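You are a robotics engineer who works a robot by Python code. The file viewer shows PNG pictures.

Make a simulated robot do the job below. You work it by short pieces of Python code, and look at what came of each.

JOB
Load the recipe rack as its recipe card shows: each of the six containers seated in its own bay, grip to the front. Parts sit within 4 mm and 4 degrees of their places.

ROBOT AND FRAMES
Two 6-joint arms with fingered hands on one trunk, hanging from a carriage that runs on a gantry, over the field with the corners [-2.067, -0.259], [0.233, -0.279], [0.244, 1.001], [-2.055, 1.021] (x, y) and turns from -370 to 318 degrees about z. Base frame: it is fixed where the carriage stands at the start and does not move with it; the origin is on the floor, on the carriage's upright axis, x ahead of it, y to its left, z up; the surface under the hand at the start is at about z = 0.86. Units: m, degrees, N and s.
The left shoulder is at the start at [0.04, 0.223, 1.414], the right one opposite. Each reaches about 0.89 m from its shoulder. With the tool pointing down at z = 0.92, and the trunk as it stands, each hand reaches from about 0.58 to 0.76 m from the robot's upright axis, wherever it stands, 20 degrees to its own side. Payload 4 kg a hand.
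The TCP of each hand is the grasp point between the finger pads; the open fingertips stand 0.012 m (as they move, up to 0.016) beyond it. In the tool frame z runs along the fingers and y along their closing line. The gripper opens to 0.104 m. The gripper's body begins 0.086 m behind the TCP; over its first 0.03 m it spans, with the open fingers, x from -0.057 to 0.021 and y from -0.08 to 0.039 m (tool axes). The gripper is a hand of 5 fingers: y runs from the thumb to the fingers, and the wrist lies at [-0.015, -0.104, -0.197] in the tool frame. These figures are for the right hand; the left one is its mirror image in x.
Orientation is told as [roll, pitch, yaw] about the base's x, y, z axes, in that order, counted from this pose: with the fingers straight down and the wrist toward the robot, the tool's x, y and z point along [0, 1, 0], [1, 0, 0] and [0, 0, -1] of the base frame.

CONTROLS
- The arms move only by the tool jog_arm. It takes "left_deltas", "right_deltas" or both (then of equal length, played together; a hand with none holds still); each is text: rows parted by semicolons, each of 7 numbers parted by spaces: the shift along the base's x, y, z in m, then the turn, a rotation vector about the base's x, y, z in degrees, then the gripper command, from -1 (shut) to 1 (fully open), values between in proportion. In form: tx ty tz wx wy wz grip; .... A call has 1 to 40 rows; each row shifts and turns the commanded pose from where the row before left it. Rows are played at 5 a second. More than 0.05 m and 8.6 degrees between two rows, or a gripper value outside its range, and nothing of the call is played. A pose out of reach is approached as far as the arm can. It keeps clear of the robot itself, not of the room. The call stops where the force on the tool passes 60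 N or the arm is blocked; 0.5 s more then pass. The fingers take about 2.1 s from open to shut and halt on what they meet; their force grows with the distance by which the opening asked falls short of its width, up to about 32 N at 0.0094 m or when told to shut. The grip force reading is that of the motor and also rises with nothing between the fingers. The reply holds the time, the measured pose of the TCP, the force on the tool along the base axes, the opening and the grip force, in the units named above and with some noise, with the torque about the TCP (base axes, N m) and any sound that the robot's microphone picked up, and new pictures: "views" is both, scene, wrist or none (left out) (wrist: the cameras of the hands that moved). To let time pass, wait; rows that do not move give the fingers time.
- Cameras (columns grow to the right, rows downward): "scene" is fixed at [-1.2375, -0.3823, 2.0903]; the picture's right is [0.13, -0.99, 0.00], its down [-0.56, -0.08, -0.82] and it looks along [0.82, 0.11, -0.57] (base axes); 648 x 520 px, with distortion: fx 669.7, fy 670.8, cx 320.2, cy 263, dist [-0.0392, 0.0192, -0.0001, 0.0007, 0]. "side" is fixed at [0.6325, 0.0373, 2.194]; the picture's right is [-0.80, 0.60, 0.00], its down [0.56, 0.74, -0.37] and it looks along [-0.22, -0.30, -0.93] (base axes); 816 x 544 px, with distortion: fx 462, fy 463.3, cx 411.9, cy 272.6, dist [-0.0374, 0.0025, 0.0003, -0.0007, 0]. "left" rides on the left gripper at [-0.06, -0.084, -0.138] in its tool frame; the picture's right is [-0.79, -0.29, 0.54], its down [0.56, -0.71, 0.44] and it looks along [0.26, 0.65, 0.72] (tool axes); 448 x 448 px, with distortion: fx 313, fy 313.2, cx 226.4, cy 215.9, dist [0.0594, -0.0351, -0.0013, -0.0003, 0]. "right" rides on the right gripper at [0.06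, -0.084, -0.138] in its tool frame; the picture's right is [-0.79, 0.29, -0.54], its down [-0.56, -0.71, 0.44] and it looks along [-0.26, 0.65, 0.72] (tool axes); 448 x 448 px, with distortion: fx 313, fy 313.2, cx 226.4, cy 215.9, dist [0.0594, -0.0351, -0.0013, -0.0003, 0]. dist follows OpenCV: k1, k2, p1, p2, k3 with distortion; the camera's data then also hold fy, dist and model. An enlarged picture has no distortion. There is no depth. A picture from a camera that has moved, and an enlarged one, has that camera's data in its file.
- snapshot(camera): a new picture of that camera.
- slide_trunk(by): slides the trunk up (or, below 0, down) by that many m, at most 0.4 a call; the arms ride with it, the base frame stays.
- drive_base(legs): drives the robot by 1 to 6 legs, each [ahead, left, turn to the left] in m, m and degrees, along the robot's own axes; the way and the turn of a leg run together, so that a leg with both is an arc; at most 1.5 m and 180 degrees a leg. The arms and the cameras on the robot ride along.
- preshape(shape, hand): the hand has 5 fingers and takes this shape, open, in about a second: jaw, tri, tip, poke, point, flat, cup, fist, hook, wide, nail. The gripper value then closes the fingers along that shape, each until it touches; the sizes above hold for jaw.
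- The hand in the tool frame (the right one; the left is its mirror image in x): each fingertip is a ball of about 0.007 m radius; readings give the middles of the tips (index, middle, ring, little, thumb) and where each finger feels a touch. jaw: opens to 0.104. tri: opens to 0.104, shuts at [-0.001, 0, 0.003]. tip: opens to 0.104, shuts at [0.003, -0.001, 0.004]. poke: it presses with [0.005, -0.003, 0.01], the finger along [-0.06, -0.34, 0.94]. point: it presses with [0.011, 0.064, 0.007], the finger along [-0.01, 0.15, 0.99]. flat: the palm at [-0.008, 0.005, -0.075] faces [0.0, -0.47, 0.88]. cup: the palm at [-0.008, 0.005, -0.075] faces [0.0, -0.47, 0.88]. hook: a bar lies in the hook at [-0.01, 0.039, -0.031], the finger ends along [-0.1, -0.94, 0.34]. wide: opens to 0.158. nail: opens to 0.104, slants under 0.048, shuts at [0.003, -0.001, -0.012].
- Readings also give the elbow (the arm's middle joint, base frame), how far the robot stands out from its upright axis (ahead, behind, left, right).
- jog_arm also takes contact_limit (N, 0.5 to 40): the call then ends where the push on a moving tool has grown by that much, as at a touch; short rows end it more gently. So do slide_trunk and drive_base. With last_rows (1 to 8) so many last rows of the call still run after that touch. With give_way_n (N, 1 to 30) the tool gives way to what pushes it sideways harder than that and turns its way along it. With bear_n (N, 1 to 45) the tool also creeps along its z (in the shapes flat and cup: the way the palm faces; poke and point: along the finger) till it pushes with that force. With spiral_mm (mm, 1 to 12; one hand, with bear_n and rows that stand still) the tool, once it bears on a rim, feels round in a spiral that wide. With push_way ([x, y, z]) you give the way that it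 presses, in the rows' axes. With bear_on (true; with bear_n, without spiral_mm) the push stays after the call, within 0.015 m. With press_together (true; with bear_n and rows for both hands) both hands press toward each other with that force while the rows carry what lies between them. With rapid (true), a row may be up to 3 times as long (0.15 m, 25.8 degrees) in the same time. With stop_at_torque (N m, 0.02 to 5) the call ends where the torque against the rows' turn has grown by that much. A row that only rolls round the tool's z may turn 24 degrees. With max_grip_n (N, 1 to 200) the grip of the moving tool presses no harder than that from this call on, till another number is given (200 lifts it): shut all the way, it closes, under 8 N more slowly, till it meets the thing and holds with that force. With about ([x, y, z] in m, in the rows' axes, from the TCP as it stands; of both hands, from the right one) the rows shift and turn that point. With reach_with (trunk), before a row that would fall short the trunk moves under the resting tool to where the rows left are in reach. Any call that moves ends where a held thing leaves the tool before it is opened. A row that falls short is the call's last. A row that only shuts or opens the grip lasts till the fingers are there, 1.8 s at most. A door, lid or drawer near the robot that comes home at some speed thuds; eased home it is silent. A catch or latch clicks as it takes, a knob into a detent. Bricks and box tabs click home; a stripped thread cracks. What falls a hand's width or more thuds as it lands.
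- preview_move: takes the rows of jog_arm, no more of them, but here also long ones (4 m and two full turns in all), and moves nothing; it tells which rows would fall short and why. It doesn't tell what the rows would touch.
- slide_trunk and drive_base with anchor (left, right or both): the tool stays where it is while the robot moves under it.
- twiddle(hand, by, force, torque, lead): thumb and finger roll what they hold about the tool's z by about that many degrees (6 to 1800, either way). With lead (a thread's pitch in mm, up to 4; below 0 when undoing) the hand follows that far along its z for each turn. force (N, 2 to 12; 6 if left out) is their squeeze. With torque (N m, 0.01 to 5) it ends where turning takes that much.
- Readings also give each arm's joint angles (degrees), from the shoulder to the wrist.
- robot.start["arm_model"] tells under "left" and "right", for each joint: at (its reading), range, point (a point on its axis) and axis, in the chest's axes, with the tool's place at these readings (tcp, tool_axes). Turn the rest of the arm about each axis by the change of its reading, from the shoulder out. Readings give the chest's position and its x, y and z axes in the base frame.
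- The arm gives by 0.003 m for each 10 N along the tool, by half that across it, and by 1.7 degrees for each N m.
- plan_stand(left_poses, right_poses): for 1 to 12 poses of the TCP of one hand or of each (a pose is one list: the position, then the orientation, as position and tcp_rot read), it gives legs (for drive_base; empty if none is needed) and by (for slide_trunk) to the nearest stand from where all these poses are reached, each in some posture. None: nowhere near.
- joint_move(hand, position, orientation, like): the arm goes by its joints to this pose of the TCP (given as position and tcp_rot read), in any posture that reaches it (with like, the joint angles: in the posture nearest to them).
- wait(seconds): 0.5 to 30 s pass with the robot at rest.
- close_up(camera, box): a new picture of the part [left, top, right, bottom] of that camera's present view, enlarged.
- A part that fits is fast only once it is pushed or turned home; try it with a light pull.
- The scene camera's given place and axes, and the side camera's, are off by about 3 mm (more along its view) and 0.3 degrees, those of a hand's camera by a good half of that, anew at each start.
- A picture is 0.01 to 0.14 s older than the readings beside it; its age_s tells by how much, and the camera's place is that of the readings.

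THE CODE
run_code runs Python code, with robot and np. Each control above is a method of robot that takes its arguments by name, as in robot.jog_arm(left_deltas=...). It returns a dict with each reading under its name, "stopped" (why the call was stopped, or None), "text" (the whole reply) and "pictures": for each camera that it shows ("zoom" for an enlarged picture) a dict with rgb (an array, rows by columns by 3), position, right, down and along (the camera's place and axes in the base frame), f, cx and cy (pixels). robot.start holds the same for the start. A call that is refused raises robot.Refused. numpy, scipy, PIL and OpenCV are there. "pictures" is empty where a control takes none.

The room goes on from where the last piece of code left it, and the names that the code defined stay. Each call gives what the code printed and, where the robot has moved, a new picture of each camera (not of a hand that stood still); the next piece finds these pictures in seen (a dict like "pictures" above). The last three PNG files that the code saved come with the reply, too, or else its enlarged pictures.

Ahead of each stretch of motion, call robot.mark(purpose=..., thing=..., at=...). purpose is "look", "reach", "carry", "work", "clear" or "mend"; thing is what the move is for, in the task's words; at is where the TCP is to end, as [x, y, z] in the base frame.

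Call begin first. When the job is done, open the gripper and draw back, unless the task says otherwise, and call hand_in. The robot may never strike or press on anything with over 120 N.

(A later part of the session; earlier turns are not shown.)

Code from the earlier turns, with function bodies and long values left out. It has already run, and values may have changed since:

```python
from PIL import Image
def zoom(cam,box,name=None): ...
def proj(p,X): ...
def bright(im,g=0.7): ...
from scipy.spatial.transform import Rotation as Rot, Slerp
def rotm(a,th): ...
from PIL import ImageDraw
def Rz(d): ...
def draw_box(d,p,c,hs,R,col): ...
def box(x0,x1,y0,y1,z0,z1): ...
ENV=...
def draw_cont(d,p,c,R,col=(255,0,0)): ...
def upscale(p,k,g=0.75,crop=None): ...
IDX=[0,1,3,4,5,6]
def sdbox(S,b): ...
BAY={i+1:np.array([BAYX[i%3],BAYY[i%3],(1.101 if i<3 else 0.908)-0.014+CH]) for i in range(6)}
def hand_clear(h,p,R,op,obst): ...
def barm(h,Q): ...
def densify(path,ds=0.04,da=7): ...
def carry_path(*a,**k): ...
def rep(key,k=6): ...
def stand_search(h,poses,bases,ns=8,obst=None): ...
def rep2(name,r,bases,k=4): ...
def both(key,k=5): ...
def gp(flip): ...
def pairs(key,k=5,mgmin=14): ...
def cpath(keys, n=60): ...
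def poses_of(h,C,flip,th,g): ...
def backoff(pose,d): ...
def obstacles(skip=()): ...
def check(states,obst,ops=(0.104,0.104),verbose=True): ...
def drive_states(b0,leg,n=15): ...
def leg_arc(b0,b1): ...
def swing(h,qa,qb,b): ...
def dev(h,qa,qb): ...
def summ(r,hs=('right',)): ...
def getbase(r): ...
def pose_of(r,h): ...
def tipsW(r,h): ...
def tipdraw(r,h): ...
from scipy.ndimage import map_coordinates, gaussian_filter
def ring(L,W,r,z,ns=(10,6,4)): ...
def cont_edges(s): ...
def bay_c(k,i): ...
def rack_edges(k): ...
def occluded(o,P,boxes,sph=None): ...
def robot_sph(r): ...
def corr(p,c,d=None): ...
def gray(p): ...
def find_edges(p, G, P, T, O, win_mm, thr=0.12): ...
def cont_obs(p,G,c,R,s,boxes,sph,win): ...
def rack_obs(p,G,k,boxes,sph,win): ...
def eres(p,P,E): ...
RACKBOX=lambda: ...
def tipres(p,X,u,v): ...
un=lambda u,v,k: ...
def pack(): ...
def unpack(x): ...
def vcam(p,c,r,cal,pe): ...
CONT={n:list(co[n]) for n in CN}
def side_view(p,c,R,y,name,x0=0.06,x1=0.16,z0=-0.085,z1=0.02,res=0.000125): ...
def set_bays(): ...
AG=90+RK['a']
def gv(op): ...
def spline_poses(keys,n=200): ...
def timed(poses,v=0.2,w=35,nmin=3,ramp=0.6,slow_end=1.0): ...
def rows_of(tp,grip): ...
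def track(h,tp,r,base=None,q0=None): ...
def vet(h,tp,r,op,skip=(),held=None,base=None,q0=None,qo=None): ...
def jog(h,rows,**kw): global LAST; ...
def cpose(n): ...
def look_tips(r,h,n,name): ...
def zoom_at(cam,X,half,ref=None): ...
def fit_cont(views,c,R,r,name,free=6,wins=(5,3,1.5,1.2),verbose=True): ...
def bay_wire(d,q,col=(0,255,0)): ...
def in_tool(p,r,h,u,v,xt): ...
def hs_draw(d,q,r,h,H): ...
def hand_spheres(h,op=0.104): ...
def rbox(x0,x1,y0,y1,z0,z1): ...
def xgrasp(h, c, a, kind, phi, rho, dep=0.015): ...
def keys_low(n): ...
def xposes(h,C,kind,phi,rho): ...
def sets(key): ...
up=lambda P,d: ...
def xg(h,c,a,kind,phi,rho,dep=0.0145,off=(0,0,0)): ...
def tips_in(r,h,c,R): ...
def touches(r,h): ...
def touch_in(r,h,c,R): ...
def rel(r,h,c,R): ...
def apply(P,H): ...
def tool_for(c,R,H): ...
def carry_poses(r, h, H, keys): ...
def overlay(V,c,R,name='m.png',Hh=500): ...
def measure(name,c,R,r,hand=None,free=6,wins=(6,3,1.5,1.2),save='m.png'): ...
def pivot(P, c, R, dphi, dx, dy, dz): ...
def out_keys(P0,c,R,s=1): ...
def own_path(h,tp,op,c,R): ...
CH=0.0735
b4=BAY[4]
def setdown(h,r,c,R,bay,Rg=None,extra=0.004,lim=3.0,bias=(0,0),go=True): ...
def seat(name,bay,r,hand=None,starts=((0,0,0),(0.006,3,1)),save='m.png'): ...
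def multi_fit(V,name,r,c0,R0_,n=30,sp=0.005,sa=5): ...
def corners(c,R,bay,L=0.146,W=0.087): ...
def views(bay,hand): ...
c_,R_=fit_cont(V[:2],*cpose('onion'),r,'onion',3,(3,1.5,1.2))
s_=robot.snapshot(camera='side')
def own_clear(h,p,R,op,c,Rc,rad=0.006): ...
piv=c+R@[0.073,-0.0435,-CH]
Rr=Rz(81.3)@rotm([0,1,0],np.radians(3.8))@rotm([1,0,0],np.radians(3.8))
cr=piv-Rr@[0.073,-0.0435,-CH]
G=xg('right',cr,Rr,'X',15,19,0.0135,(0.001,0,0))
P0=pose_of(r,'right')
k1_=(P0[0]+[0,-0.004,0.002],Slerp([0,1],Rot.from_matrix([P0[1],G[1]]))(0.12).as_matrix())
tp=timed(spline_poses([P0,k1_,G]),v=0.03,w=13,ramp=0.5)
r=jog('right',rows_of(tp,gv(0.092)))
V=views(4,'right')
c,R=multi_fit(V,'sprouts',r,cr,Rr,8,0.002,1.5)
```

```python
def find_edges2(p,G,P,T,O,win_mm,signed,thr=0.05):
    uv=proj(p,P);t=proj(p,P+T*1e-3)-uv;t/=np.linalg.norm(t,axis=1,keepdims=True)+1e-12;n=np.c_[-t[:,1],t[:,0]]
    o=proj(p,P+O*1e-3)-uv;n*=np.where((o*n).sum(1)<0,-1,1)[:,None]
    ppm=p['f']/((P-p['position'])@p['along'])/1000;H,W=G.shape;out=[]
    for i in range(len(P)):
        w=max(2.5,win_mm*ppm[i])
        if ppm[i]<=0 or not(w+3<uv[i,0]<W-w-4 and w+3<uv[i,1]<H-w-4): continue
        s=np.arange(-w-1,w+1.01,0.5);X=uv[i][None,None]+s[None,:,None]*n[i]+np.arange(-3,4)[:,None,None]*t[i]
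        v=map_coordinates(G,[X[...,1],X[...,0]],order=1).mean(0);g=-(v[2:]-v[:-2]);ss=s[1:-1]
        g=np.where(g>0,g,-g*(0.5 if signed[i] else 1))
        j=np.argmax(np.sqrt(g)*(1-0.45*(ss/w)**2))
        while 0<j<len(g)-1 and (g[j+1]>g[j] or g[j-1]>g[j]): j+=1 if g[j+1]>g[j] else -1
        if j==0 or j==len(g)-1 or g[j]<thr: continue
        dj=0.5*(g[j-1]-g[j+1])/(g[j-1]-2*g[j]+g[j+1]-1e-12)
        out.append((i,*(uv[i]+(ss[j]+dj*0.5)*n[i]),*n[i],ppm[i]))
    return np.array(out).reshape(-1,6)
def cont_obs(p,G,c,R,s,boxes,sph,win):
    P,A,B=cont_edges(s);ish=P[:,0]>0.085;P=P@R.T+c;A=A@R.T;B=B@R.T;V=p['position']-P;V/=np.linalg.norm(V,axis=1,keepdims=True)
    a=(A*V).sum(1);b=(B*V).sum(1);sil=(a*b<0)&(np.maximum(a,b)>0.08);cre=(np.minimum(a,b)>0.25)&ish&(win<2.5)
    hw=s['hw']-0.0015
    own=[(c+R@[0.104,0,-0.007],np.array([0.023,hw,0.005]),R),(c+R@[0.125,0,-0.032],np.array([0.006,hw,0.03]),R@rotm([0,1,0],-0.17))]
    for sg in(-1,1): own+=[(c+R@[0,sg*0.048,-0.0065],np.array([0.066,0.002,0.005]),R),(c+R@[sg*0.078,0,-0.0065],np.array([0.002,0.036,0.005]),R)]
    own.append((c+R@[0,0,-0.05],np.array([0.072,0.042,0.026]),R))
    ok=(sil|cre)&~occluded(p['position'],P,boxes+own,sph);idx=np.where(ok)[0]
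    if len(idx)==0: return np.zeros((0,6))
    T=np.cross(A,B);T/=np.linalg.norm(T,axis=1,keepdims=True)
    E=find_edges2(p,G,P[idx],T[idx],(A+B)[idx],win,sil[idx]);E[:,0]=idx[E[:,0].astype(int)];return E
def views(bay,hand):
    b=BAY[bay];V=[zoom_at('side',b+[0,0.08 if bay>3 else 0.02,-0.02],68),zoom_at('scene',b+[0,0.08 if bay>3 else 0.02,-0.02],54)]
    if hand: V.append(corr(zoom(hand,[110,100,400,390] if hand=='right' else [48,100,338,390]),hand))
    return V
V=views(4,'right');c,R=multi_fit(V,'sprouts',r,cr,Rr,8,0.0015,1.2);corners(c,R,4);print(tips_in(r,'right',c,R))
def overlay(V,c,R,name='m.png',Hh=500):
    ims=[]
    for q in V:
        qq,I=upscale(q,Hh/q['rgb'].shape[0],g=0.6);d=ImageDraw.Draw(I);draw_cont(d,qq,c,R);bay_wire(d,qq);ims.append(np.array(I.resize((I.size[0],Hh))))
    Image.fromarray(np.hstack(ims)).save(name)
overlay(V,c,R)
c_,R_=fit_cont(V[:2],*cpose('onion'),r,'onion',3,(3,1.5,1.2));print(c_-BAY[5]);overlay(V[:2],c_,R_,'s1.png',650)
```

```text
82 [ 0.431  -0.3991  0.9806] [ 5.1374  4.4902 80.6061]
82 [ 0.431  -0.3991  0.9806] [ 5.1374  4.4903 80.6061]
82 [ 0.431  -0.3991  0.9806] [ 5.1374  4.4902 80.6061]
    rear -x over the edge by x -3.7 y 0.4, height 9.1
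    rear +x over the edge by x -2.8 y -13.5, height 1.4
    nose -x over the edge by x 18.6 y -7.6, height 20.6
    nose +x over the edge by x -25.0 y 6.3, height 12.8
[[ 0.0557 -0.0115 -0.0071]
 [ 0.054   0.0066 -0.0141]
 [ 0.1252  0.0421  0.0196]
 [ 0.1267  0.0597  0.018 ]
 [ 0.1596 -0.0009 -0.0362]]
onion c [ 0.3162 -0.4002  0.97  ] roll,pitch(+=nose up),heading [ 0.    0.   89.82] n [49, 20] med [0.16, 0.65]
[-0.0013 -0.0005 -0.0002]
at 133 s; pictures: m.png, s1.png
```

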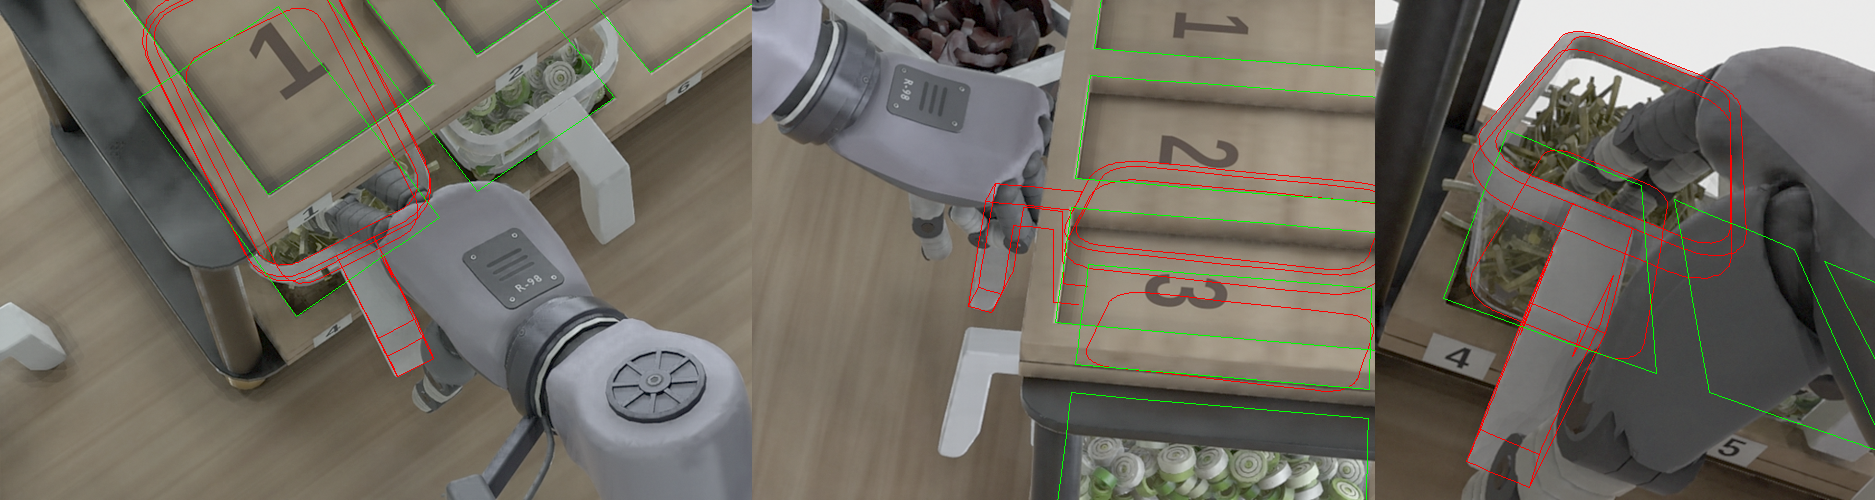

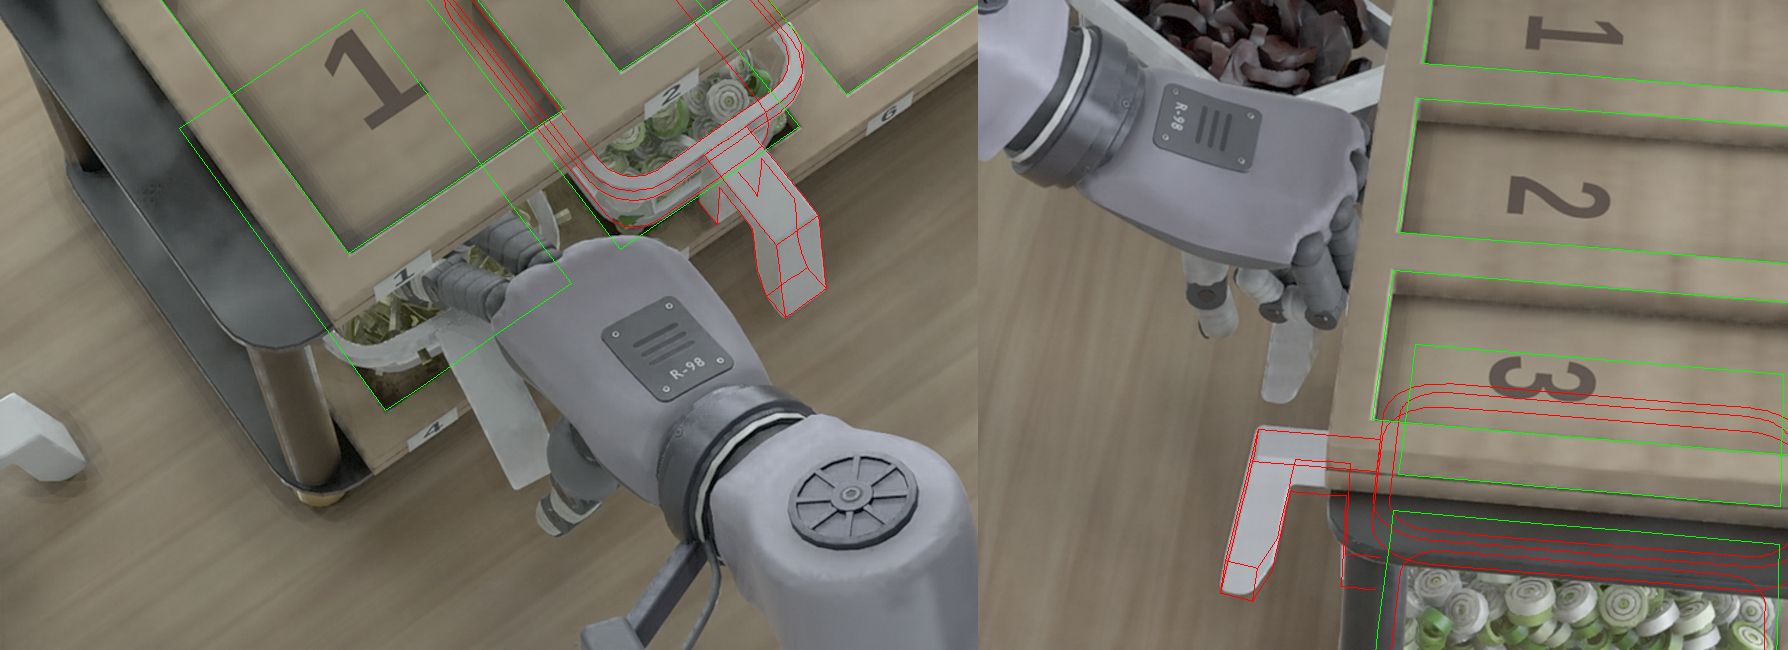

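```python
CONT['onion']=[c_[0],c_[1],89.8,0.970]
r=jog('right',['0 0 0 0 0 0 -1']*2)
V=views(4,'right');c,R=fit_cont(V,c,R,r,'sprouts',6,(6,4,3,1.5,1.2));corners(c,R,4);print(touch_in(r,'right',c,R));overlay(V,c,R,'s1.png')
HELD=rel(r,'right',c,R);P0=pose_of(r,'right')
T1=tool_for(b4+[0,0.0008,0.0175],Rz(AG)@rotm([0,1,0],np.radians(1.5)),HELD)
mid=(P0[0]+[0,0,0.011]+(T1[0]-P0[0])*[0.2,0.2,0],Slerp([0,1],Rot.from_matrix([P0[1],T1[1]]))(0.25).as_matrix())
tp=timed(spline_poses([P0,mid,T1]),v=0.03,w=9,ramp=0.4)
Q=vet('right',tp,r,0.056,skip=('sprouts',),held=HELD)
for P in tp[::3]: corners(*apply(P,HELD),4);print()
```

```text
t 137.4 stopped None base [0.2196, 0.5147, -47.2] chest [0.2193, 0.5153, 1.4126]
right p [0.4465, -0.2958, 0.9505] rot [14.9, -18.4, -97.8] F [-0.1, 0.8, 0.0] T [0.21, -0.08, 0.02] open 0.0494 grip 31.8 q [45.7, 4.6, 0.0, 20.7, -60.7, -29.2, 96.5]
sprouts c [ 0.4329 -0.3974  0.9827] roll,pitch(+=nose up),heading [ 4.33  6.2  81.53] n [18, 6, 62] med [0.54, 0.06, 0.31]
    rear -x over the edge by x -5.1 y -1.0, height 8.5
    rear +x over the edge by x -1.1 y -13.6, height 2.0
    nose -x over the edge by x 14.9 y -6.3, height 24.3
    nose +x over the edge by x -21.0 y 6.3, height 17.8
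[array([ 0.0728, -0.0088, -0.0137]), array([ 0.0713,  0.0085, -0.0197]), None, None, array([ 0.1319, -0.0013, -0.0325])]
rows 9 ikerr 0.0000 maxstep 6 qend [ 41.   7.  38. -26. -30.  63.] {'right hand': (0.014, 'upp', 9), 'right arm': (0.083, 'upp', 9), 'right trunk': (0.134, '', 6), 'right jm': (16.648, '', 0), 'arm-arm': (0.25, '', 0)}
  load {'low': (-0.009, 0), 'p2': (0.009, 0), 'lowp': (0.012, 0), 'onion0': (0.01, 1), 'p4': (0.026, 8)}
    rear -x over the edge by x -5.1 y -1.0, height 8.5
    rear +x over the edge by x -1.1 y -13.6, height 2.0
    nose -x over the edge by x 14.9 y -6.3, height 24.3
    nose +x over the edge by x -21.0 y 6.3, height 17.8

    rear -x over the edge by x -4.9 y -1.7, height 17.6
    rear +x over the edge by x -0.8 y -11.6, height 12.4
    nose -x over the edge by x 10.9 y -4.8, height 30.7
    nose +x over the edge by x -16.6 y 5.1, height 25.5

    rear -x over the edge by x -3.7 y -3.1, height 17.2
    rear +x over the edge by x -1.4 y -7.0, height 15.1
    nose -x over the edge by x 2.7 y -2.4, height 24.7
    nose +x over the edge by x -7.8 y 1.6, height 22.6

    rear -x over the edge by x -2.5 y -3.7, height 15.6
    rear +x over the edge by x -2.5 y -3.7, height 15.6
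    nose -x over the edge by x -2.5 y -1.4, height 19.4
    nose +x over the edge by x -2.5 y -1.4, height 19.4
at 139 s; pictures: scene, right, side, s1.png
```

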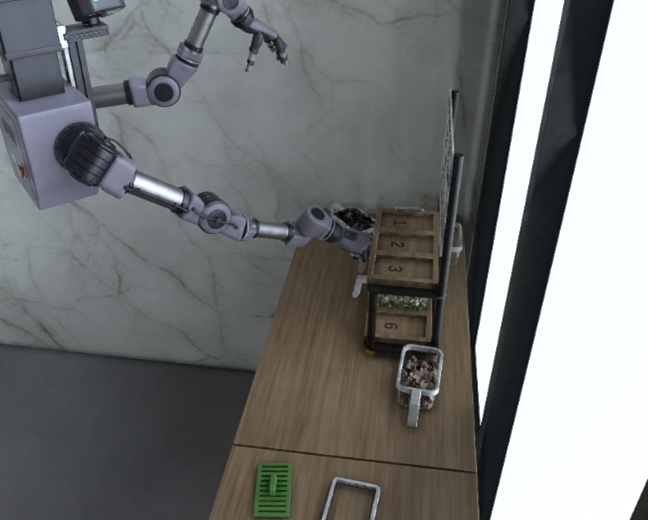

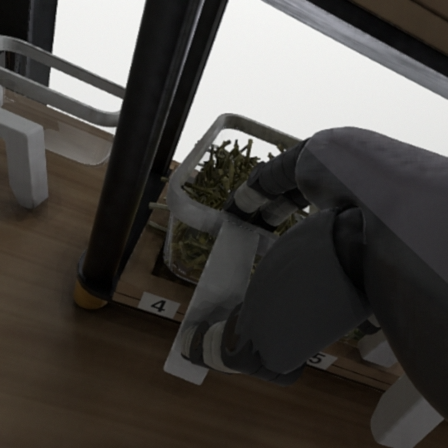

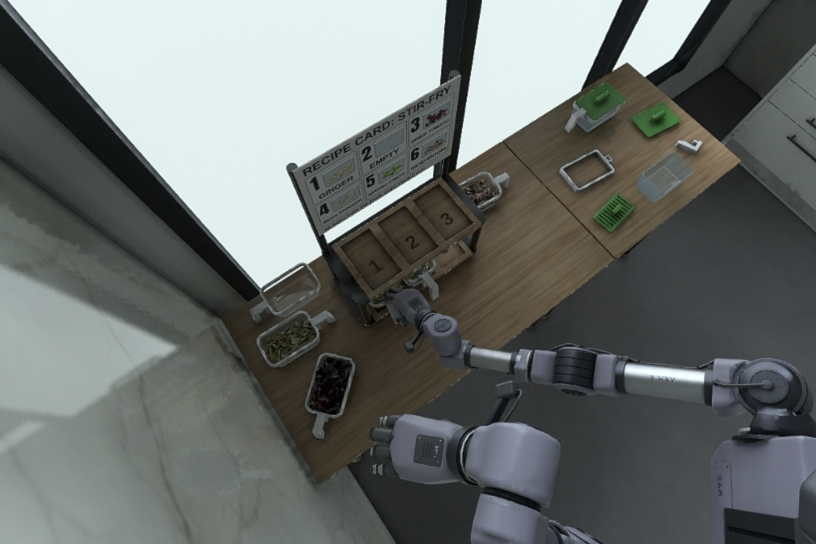

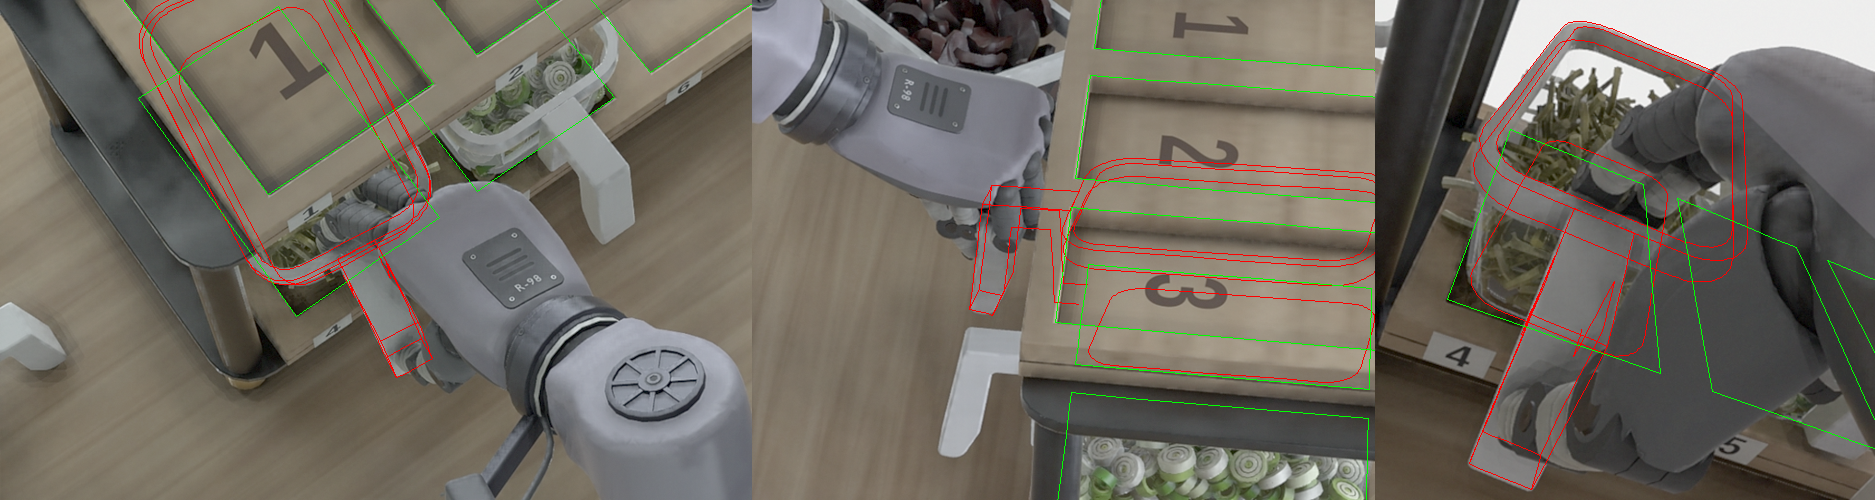

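```python
def by_rear(bay,height,pitch,dx=0,dy=0,dyaw=0,roll=0):
    Rg=Rz(AG+dyaw)@rotm([0,1,0],np.radians(pitch))@rotm([1,0,0],np.radians(roll))
    rear=BAY[bay]+Rz(AG)@[0.073,0,-CH]+[dx,dy,height];return rear-Rg@[0.073,0,-CH],Rg
T1=tool_for(*by_rear(4,0.008,5,dy=0.0003),HELD)
mid=(P0[0]+[0,0,0.003]+(T1[0]-P0[0])*[0.2,0.1,0.2],Slerp([0,1],Rot.from_matrix([P0[1],T1[1]]))(0.2).as_matrix())
tp=timed(spline_poses([P0,mid,T1]),v=0.03,w=9,ramp=0.4)
r=jog('right',rows_of(tp,-1),contact_limit=10)
print('kinematic');corners(*apply(pose_of(r,'right'),HELD),4)
V=views(4,'right');c,R=fit_cont(V,*apply(pose_of(r,'right'),HELD),r,'sprouts',6,(5,3,1.5,1.2));corners(c,R,4);print(touch_in(r,'right',c,R));overlay(V,c,R)
```

```text
t 144.5 stopped None base [0.2197, 0.5146, -47.2] chest [0.2193, 0.5153, 1.4126]
right p [0.4347, -0.2903, 0.956] rot [19.3, -17.7, -90.9] F [0.3, 0.4, -2.2] T [0.19, -0.01, -0.17] open 0.0453 grip 32.3 q [38.1, 6.5, 0.0, 37.2, -37.0, -25.7, 72.4]
kinematic
    rear -x over the edge by x -1.6 y -2.2, height 10.2
    rear +x over the edge by x -3.4 y -2.3, height 10.0
    nose -x over the edge by x -1.5 y -3.6, height 24.2
    nose +x over the edge by x -3.5 y -3.5, height 24.0
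sprouts c [ 0.4324 -0.3926  0.9846] roll,pitch(+=nose up),heading [ 1.52  5.95 87.26] n [32, 5, 75] med [0.33, 0.05, 0.3]
    rear -x over the edge by x -1.1 y -0.5, height 8.5
    rear +x over the edge by x -4.0 y -4.0, height 6.2
    nose -x over the edge by x 4.3 y -5.4, height 23.6
    nose +x over the edge by x -9.4 y -1.9, height 21.3
[array([ 0.072 , -0.008 , -0.0107]), array([ 0.0721,  0.0104, -0.018 ]), None, None, array([ 0.1315,  0.0011, -0.0281])]
at 146 s; pictures: scene, right, side, m.png
```

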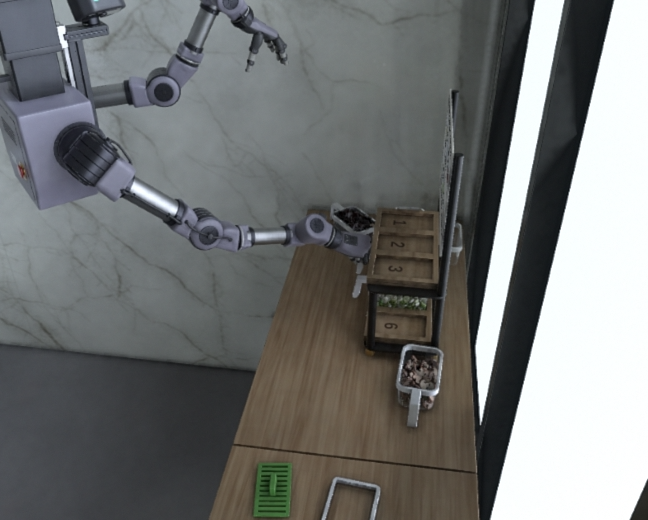

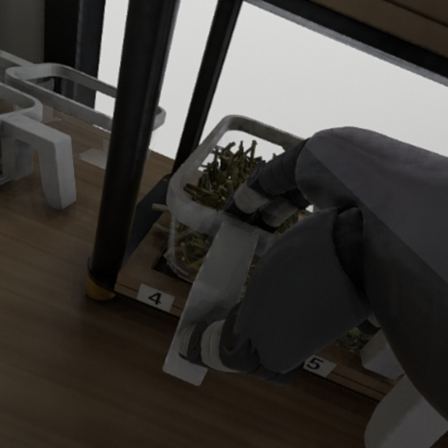

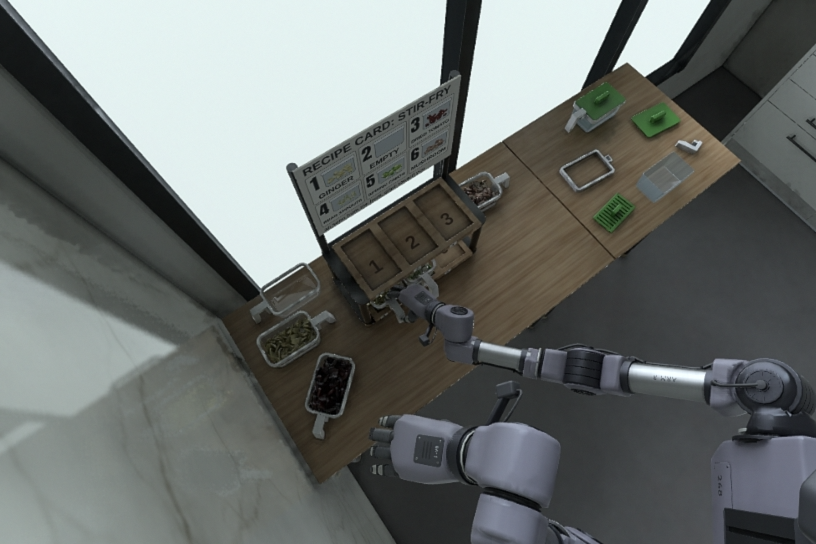

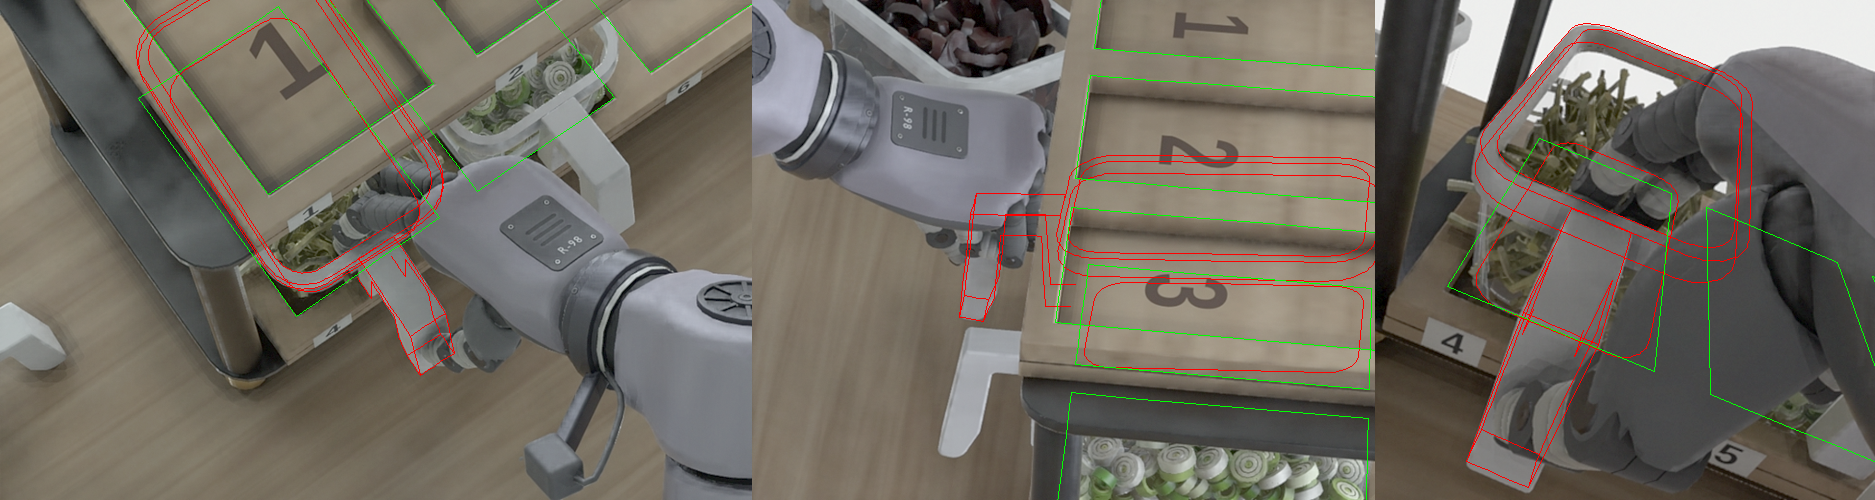

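```python
HELD=rel(r,'right',c,R);P0=pose_of(r,'right')
keys=[P0,tool_for(*by_rear(4,0.006,4.5,dx=0.0003,dy=0.0002,dyaw=0.5),HELD),tool_for(*by_rear(4,0.004,1.2,dx=0.0003,dy=0.0002,dyaw=0.5),HELD),tool_for(*by_rear(4,-0.003,0.3,dx=0.0003,dy=0.0002,dyaw=0.4),HELD)]
tp=timed(spline_poses(keys),v=0.015,w=5,ramp=0.3)
r=jog('right',rows_of(tp,-1),contact_limit=3.5)
print('kinematic');corners(*apply(pose_of(r,'right'),HELD),4)
V=views(4,'right');c,R=fit_cont(V,*apply(pose_of(r,'right'),HELD),r,'sprouts',6,(5,3,1.5,1.2));corners(c,R,4);print(touch_in(r,'right',c,R));overlay(V,c,R)
```

```text
t 152.0 stopped stopped in row 10 (right hand): the force on the tool changed by as much as was asked; the commanded pose now lies on the row's line, as far along as the tool got base [0.2197, 0.5146, -47.2] chest [0.2196, 0.5152, 1.4126]
right p [0.4356, -0.296, 0.9546] rot [21.1, -12.5, -88.5] F [2.0, 1.0, -0.1] T [0.07, -0.02, -0.09] open 0.0439 grip 31.7 q [41.0, 7.9, 0.0, 36.8, -18.4, -27.9, 56.2]
kinematic
    rear -x over the edge by x -5.3 y -3.5, height 2.7
    rear +x over the edge by x 0.3 y -2.6, height 2.8
    nose -x over the edge by x -6.9 y -1.6, height 4.5
    nose +x over the edge by x 1.9 y -2.5, height 4.6
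sprouts c [ 0.4359 -0.399   0.9794] roll,pitch(+=nose up),heading [ 2.68  2.47 88.83] n [31, 4, 80] med [0.22, 0.07, 0.27]
    rear -x over the edge by x -1.4 y -3.3, height 8.2
    rear +x over the edge by x -3.7 y -4.4, height 4.2
    nose -x over the edge by x 0.1 y -1.9, height 14.5
    nose +x over the edge by x -5.2 y -0.8, height 10.5
[array([ 0.0735, -0.0091, -0.0143]), array([ 0.0732,  0.0079, -0.0218]), None, None, array([ 0.1323, -0.0003, -0.03  ])]
at 154 s; pictures: scene, right, side, m.png
```

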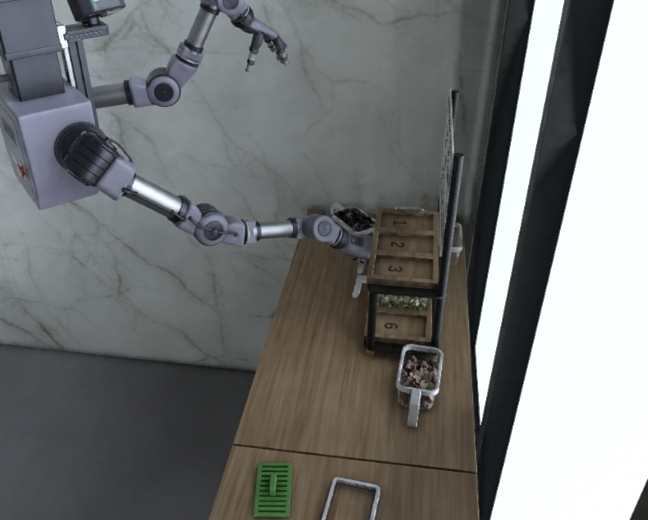

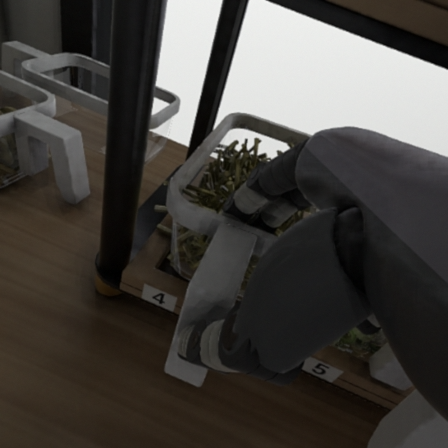

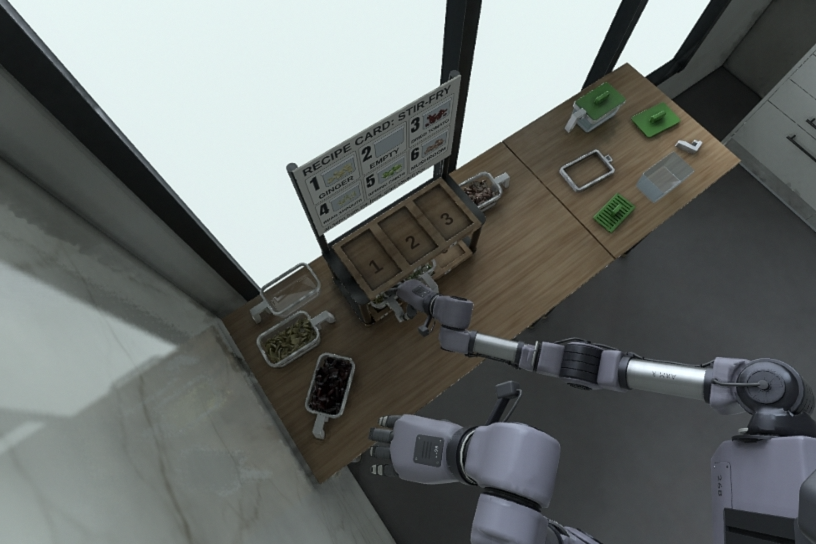

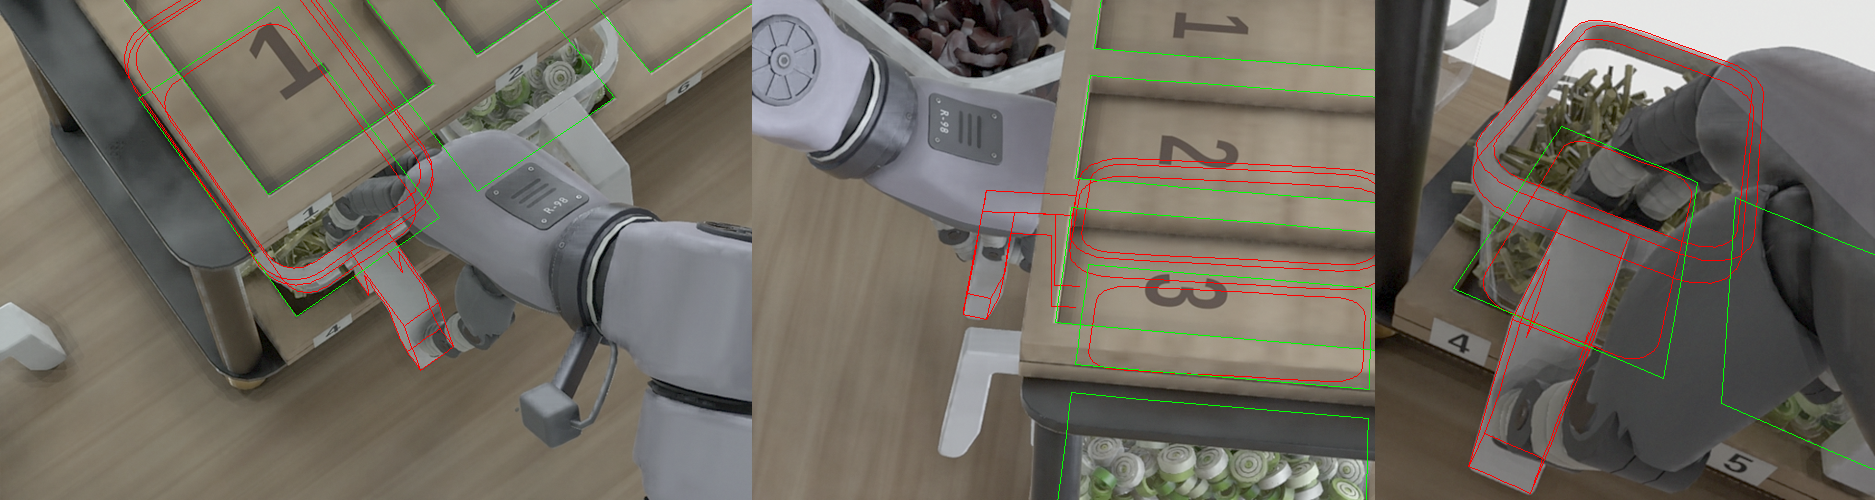

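```python
r=robot.wait(seconds=0.8);LAST=r;summ(r)
Image.fromarray(bright(zoom('right',[140,220,260,340])['rgb'],0.5)).resize((896,896),Image.BICUBIC).save('s1.png')
Image.fromarray(bright(zoom('side',[362,262,442,330])['rgb'])).resize((1224,813),Image.BICUBIC).save('s2.png')
V=views(4,'right');c,R=fit_cont(V,c,R,r,'sprouts',6,(3,1.5,1.2));corners(c,R,4)
q,I=upscale(V[2],2,g=0.5);d=ImageDraw.Draw(I);draw_cont(d,q,c,R);bay_wire(d,q)
for k_ in('low','upp','p2'):draw_box(d,q,*ENV[k_],(0,255,255))
I.save('s3.png')
```

```text
t 157.8 stopped None base [0.2197, 0.5147, -47.2] chest [0.2196, 0.5152, 1.4126]
right p [0.4353, -0.2961, 0.9549] rot [21.1, -12.7, -88.6] F [2.2, 0.2, 0.1] T [0.05, -0.02, -0.14] open 0.0437 grip 31.9 q [40.9, 7.9, 0.0, 37.0, -18.5, -27.9, 56.3]
sprouts c [ 0.4355 -0.3987  0.9803] roll,pitch(+=nose up),heading [ 2.54  3.17 88.73] n [31, 5, 79] med [0.29, 0.11, 0.28]
    rear -x over the edge by x -1.3 y -3.8, height 8.2
    rear +x over the edge by x -3.8 y -5.1, height 4.4
    nose -x over the edge by x 0.4 y -1.5, height 16.3
    nose +x over the edge by x -5.5 y -0.2, height 12.5
at 162 s; pictures: scene, side, s1.png, s2.png, s3.png
```

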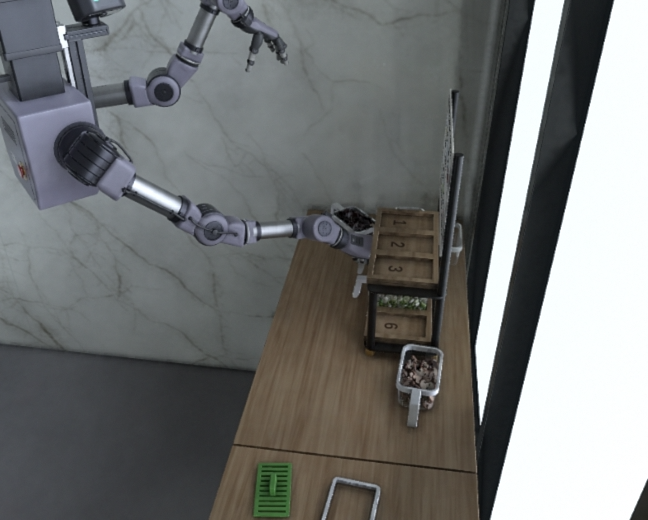

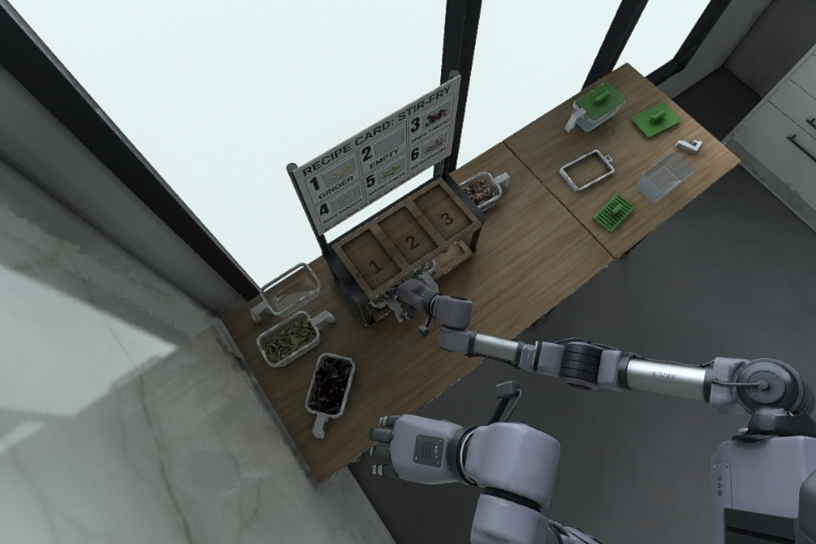

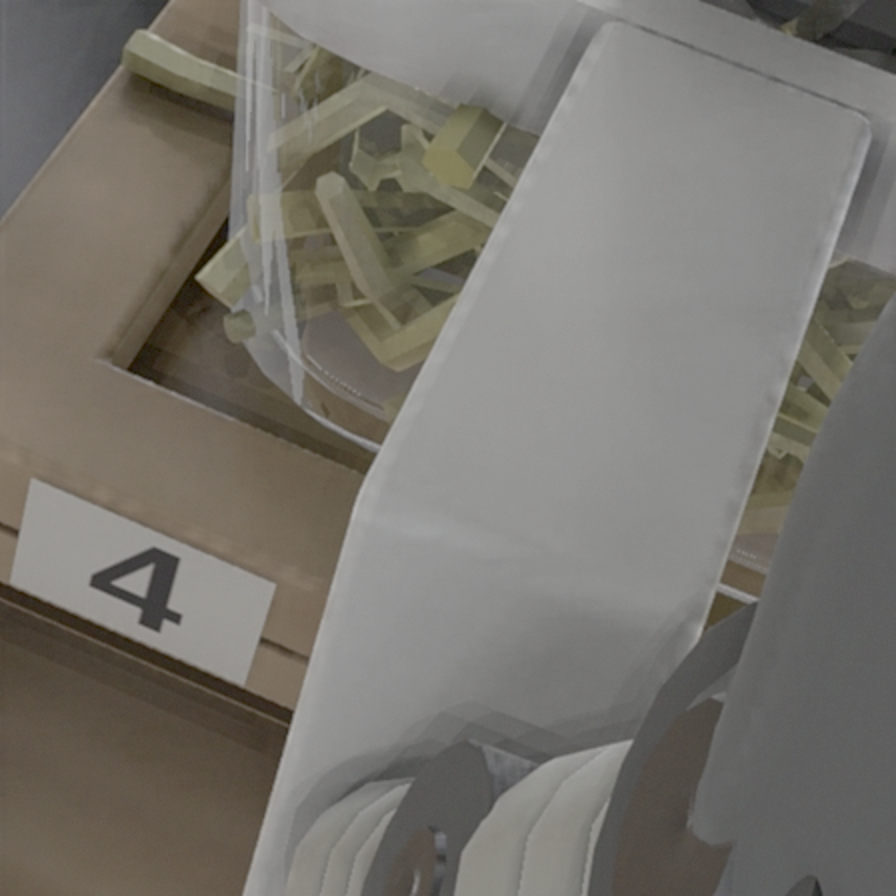

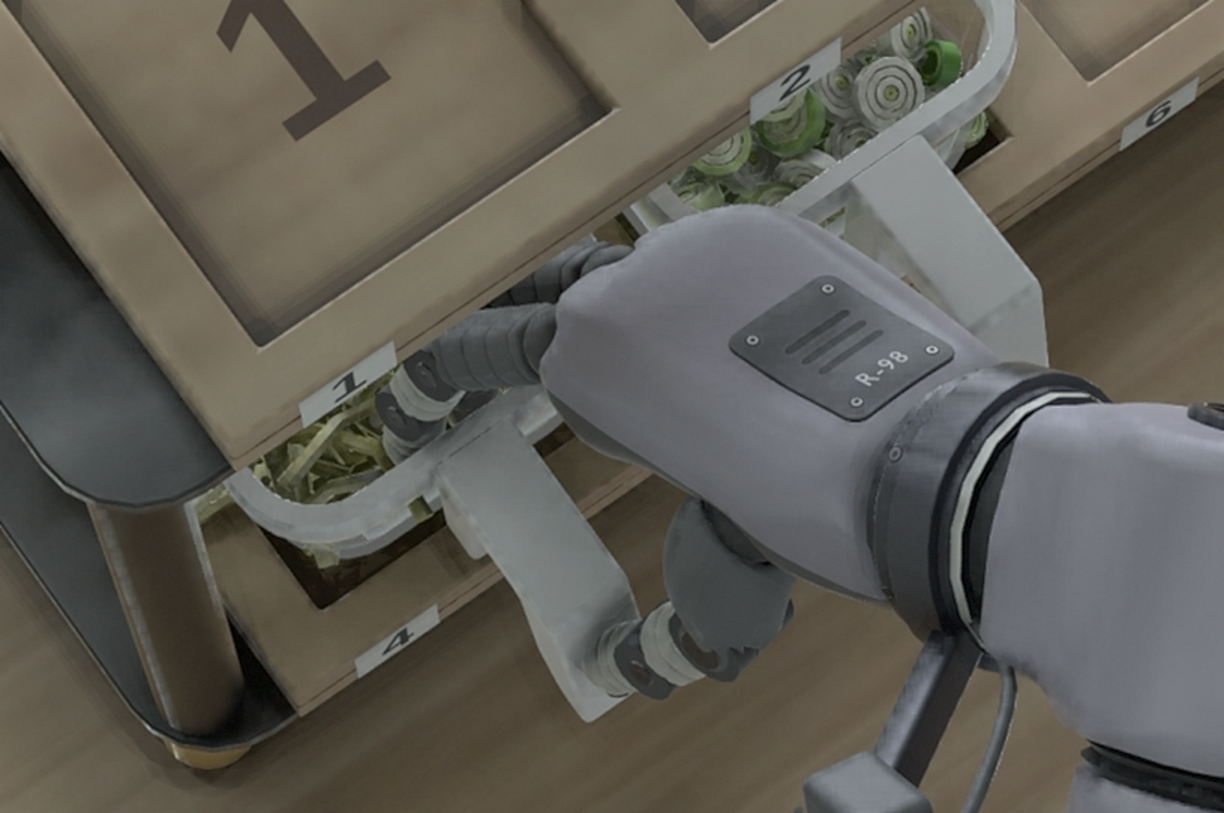

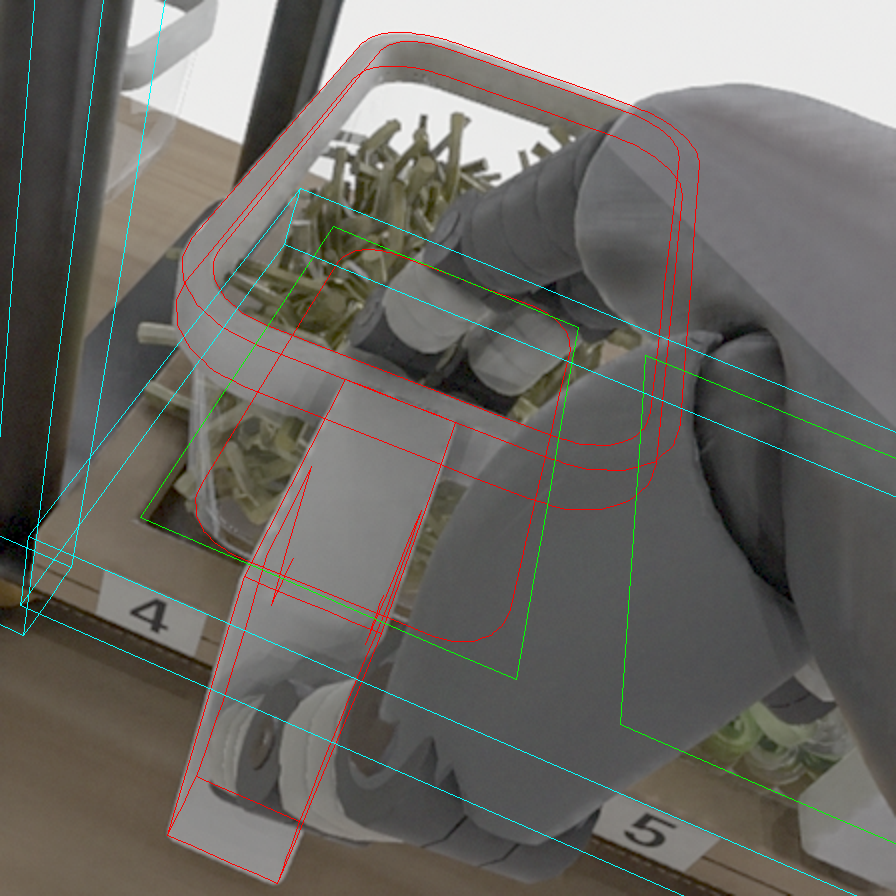

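```python
HELD=rel(r,'right',c,R);P0=pose_of(r,'right')
keys=[P0,tool_for(*by_rear(4,0.0075,2.8,dx=0.0006,dy=0.0,dyaw=0.3,roll=1.2),HELD),tool_for(*by_rear(4,0.004,1.6,dx=0.0004,dy=0.0,dyaw=0.3,roll=0.8),HELD),tool_for(*by_rear(4,-0.002,0.6,dx=0.0002,dy=0.0,dyaw=0.2,roll=0.5),HELD)]
tp=timed(spline_poses(keys),v=0.012,w=4,ramp=0.3)
r=jog('right',rows_of(tp,-1),contact_limit=5)
print('kinematic');corners(*apply(pose_of(r,'right'),HELD),4)
V=views(4,'right');c,R=fit_cont(V,*apply(pose_of(r,'right'),HELD),r,'sprouts',6,(5,3,1.5,1.2));corners(c,R,4);print(touch_in(r,'right',c,R));overlay(V,c,R)
```

```text
t 167.0 stopped stopped in row 7 (right hand): the force on the tool changed by as much as was asked; the commanded pose now lies on the row's line, as far along as the tool got base [0.2197, 0.5146, -47.2] chest [0.2197, 0.5152, 1.4126]
right p [0.434, -0.2954, 0.9551] rot [23.2, -10.6, -87.8] F [2.5, 1.5, 2.1] T [0.06, 0.02, -0.08] open 0.0436 grip 32.4 q [41.0, 8.8, 0.0, 38.3, -10.1, -28.9, 50.5]
kinematic
    rear -x over the edge by x -2.5 y -2.1, height 5.7
    rear +x over the edge by x -2.5 y -1.4, height 4.8
    nose -x over the edge by x -3.6 y -3.0, height 8.2
    nose +x over the edge by x -1.3 y -3.7, height 7.3
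sprouts c [ 0.4354 -0.3992  0.9772] roll,pitch(+=nose up),heading [ 2.55  2.26 89.34] n [32, 70] med [0.16, 0.17]
    rear -x over the edge by x -0.5 y -3.6, height 6.2
    rear +x over the edge by x -4.6 y -3.9, height 2.4
    nose -x over the edge by x -0.3 y -1.6, height 12.0
    nose +x over the edge by x -4.8 y -1.3, height 8.1
[array([ 0.0733, -0.0098, -0.0132]), array([ 0.0734,  0.0075, -0.0207]), None, None, array([ 0.1317,  0.0006, -0.027 ])]
at 169 s; pictures: scene, side, m.png
```

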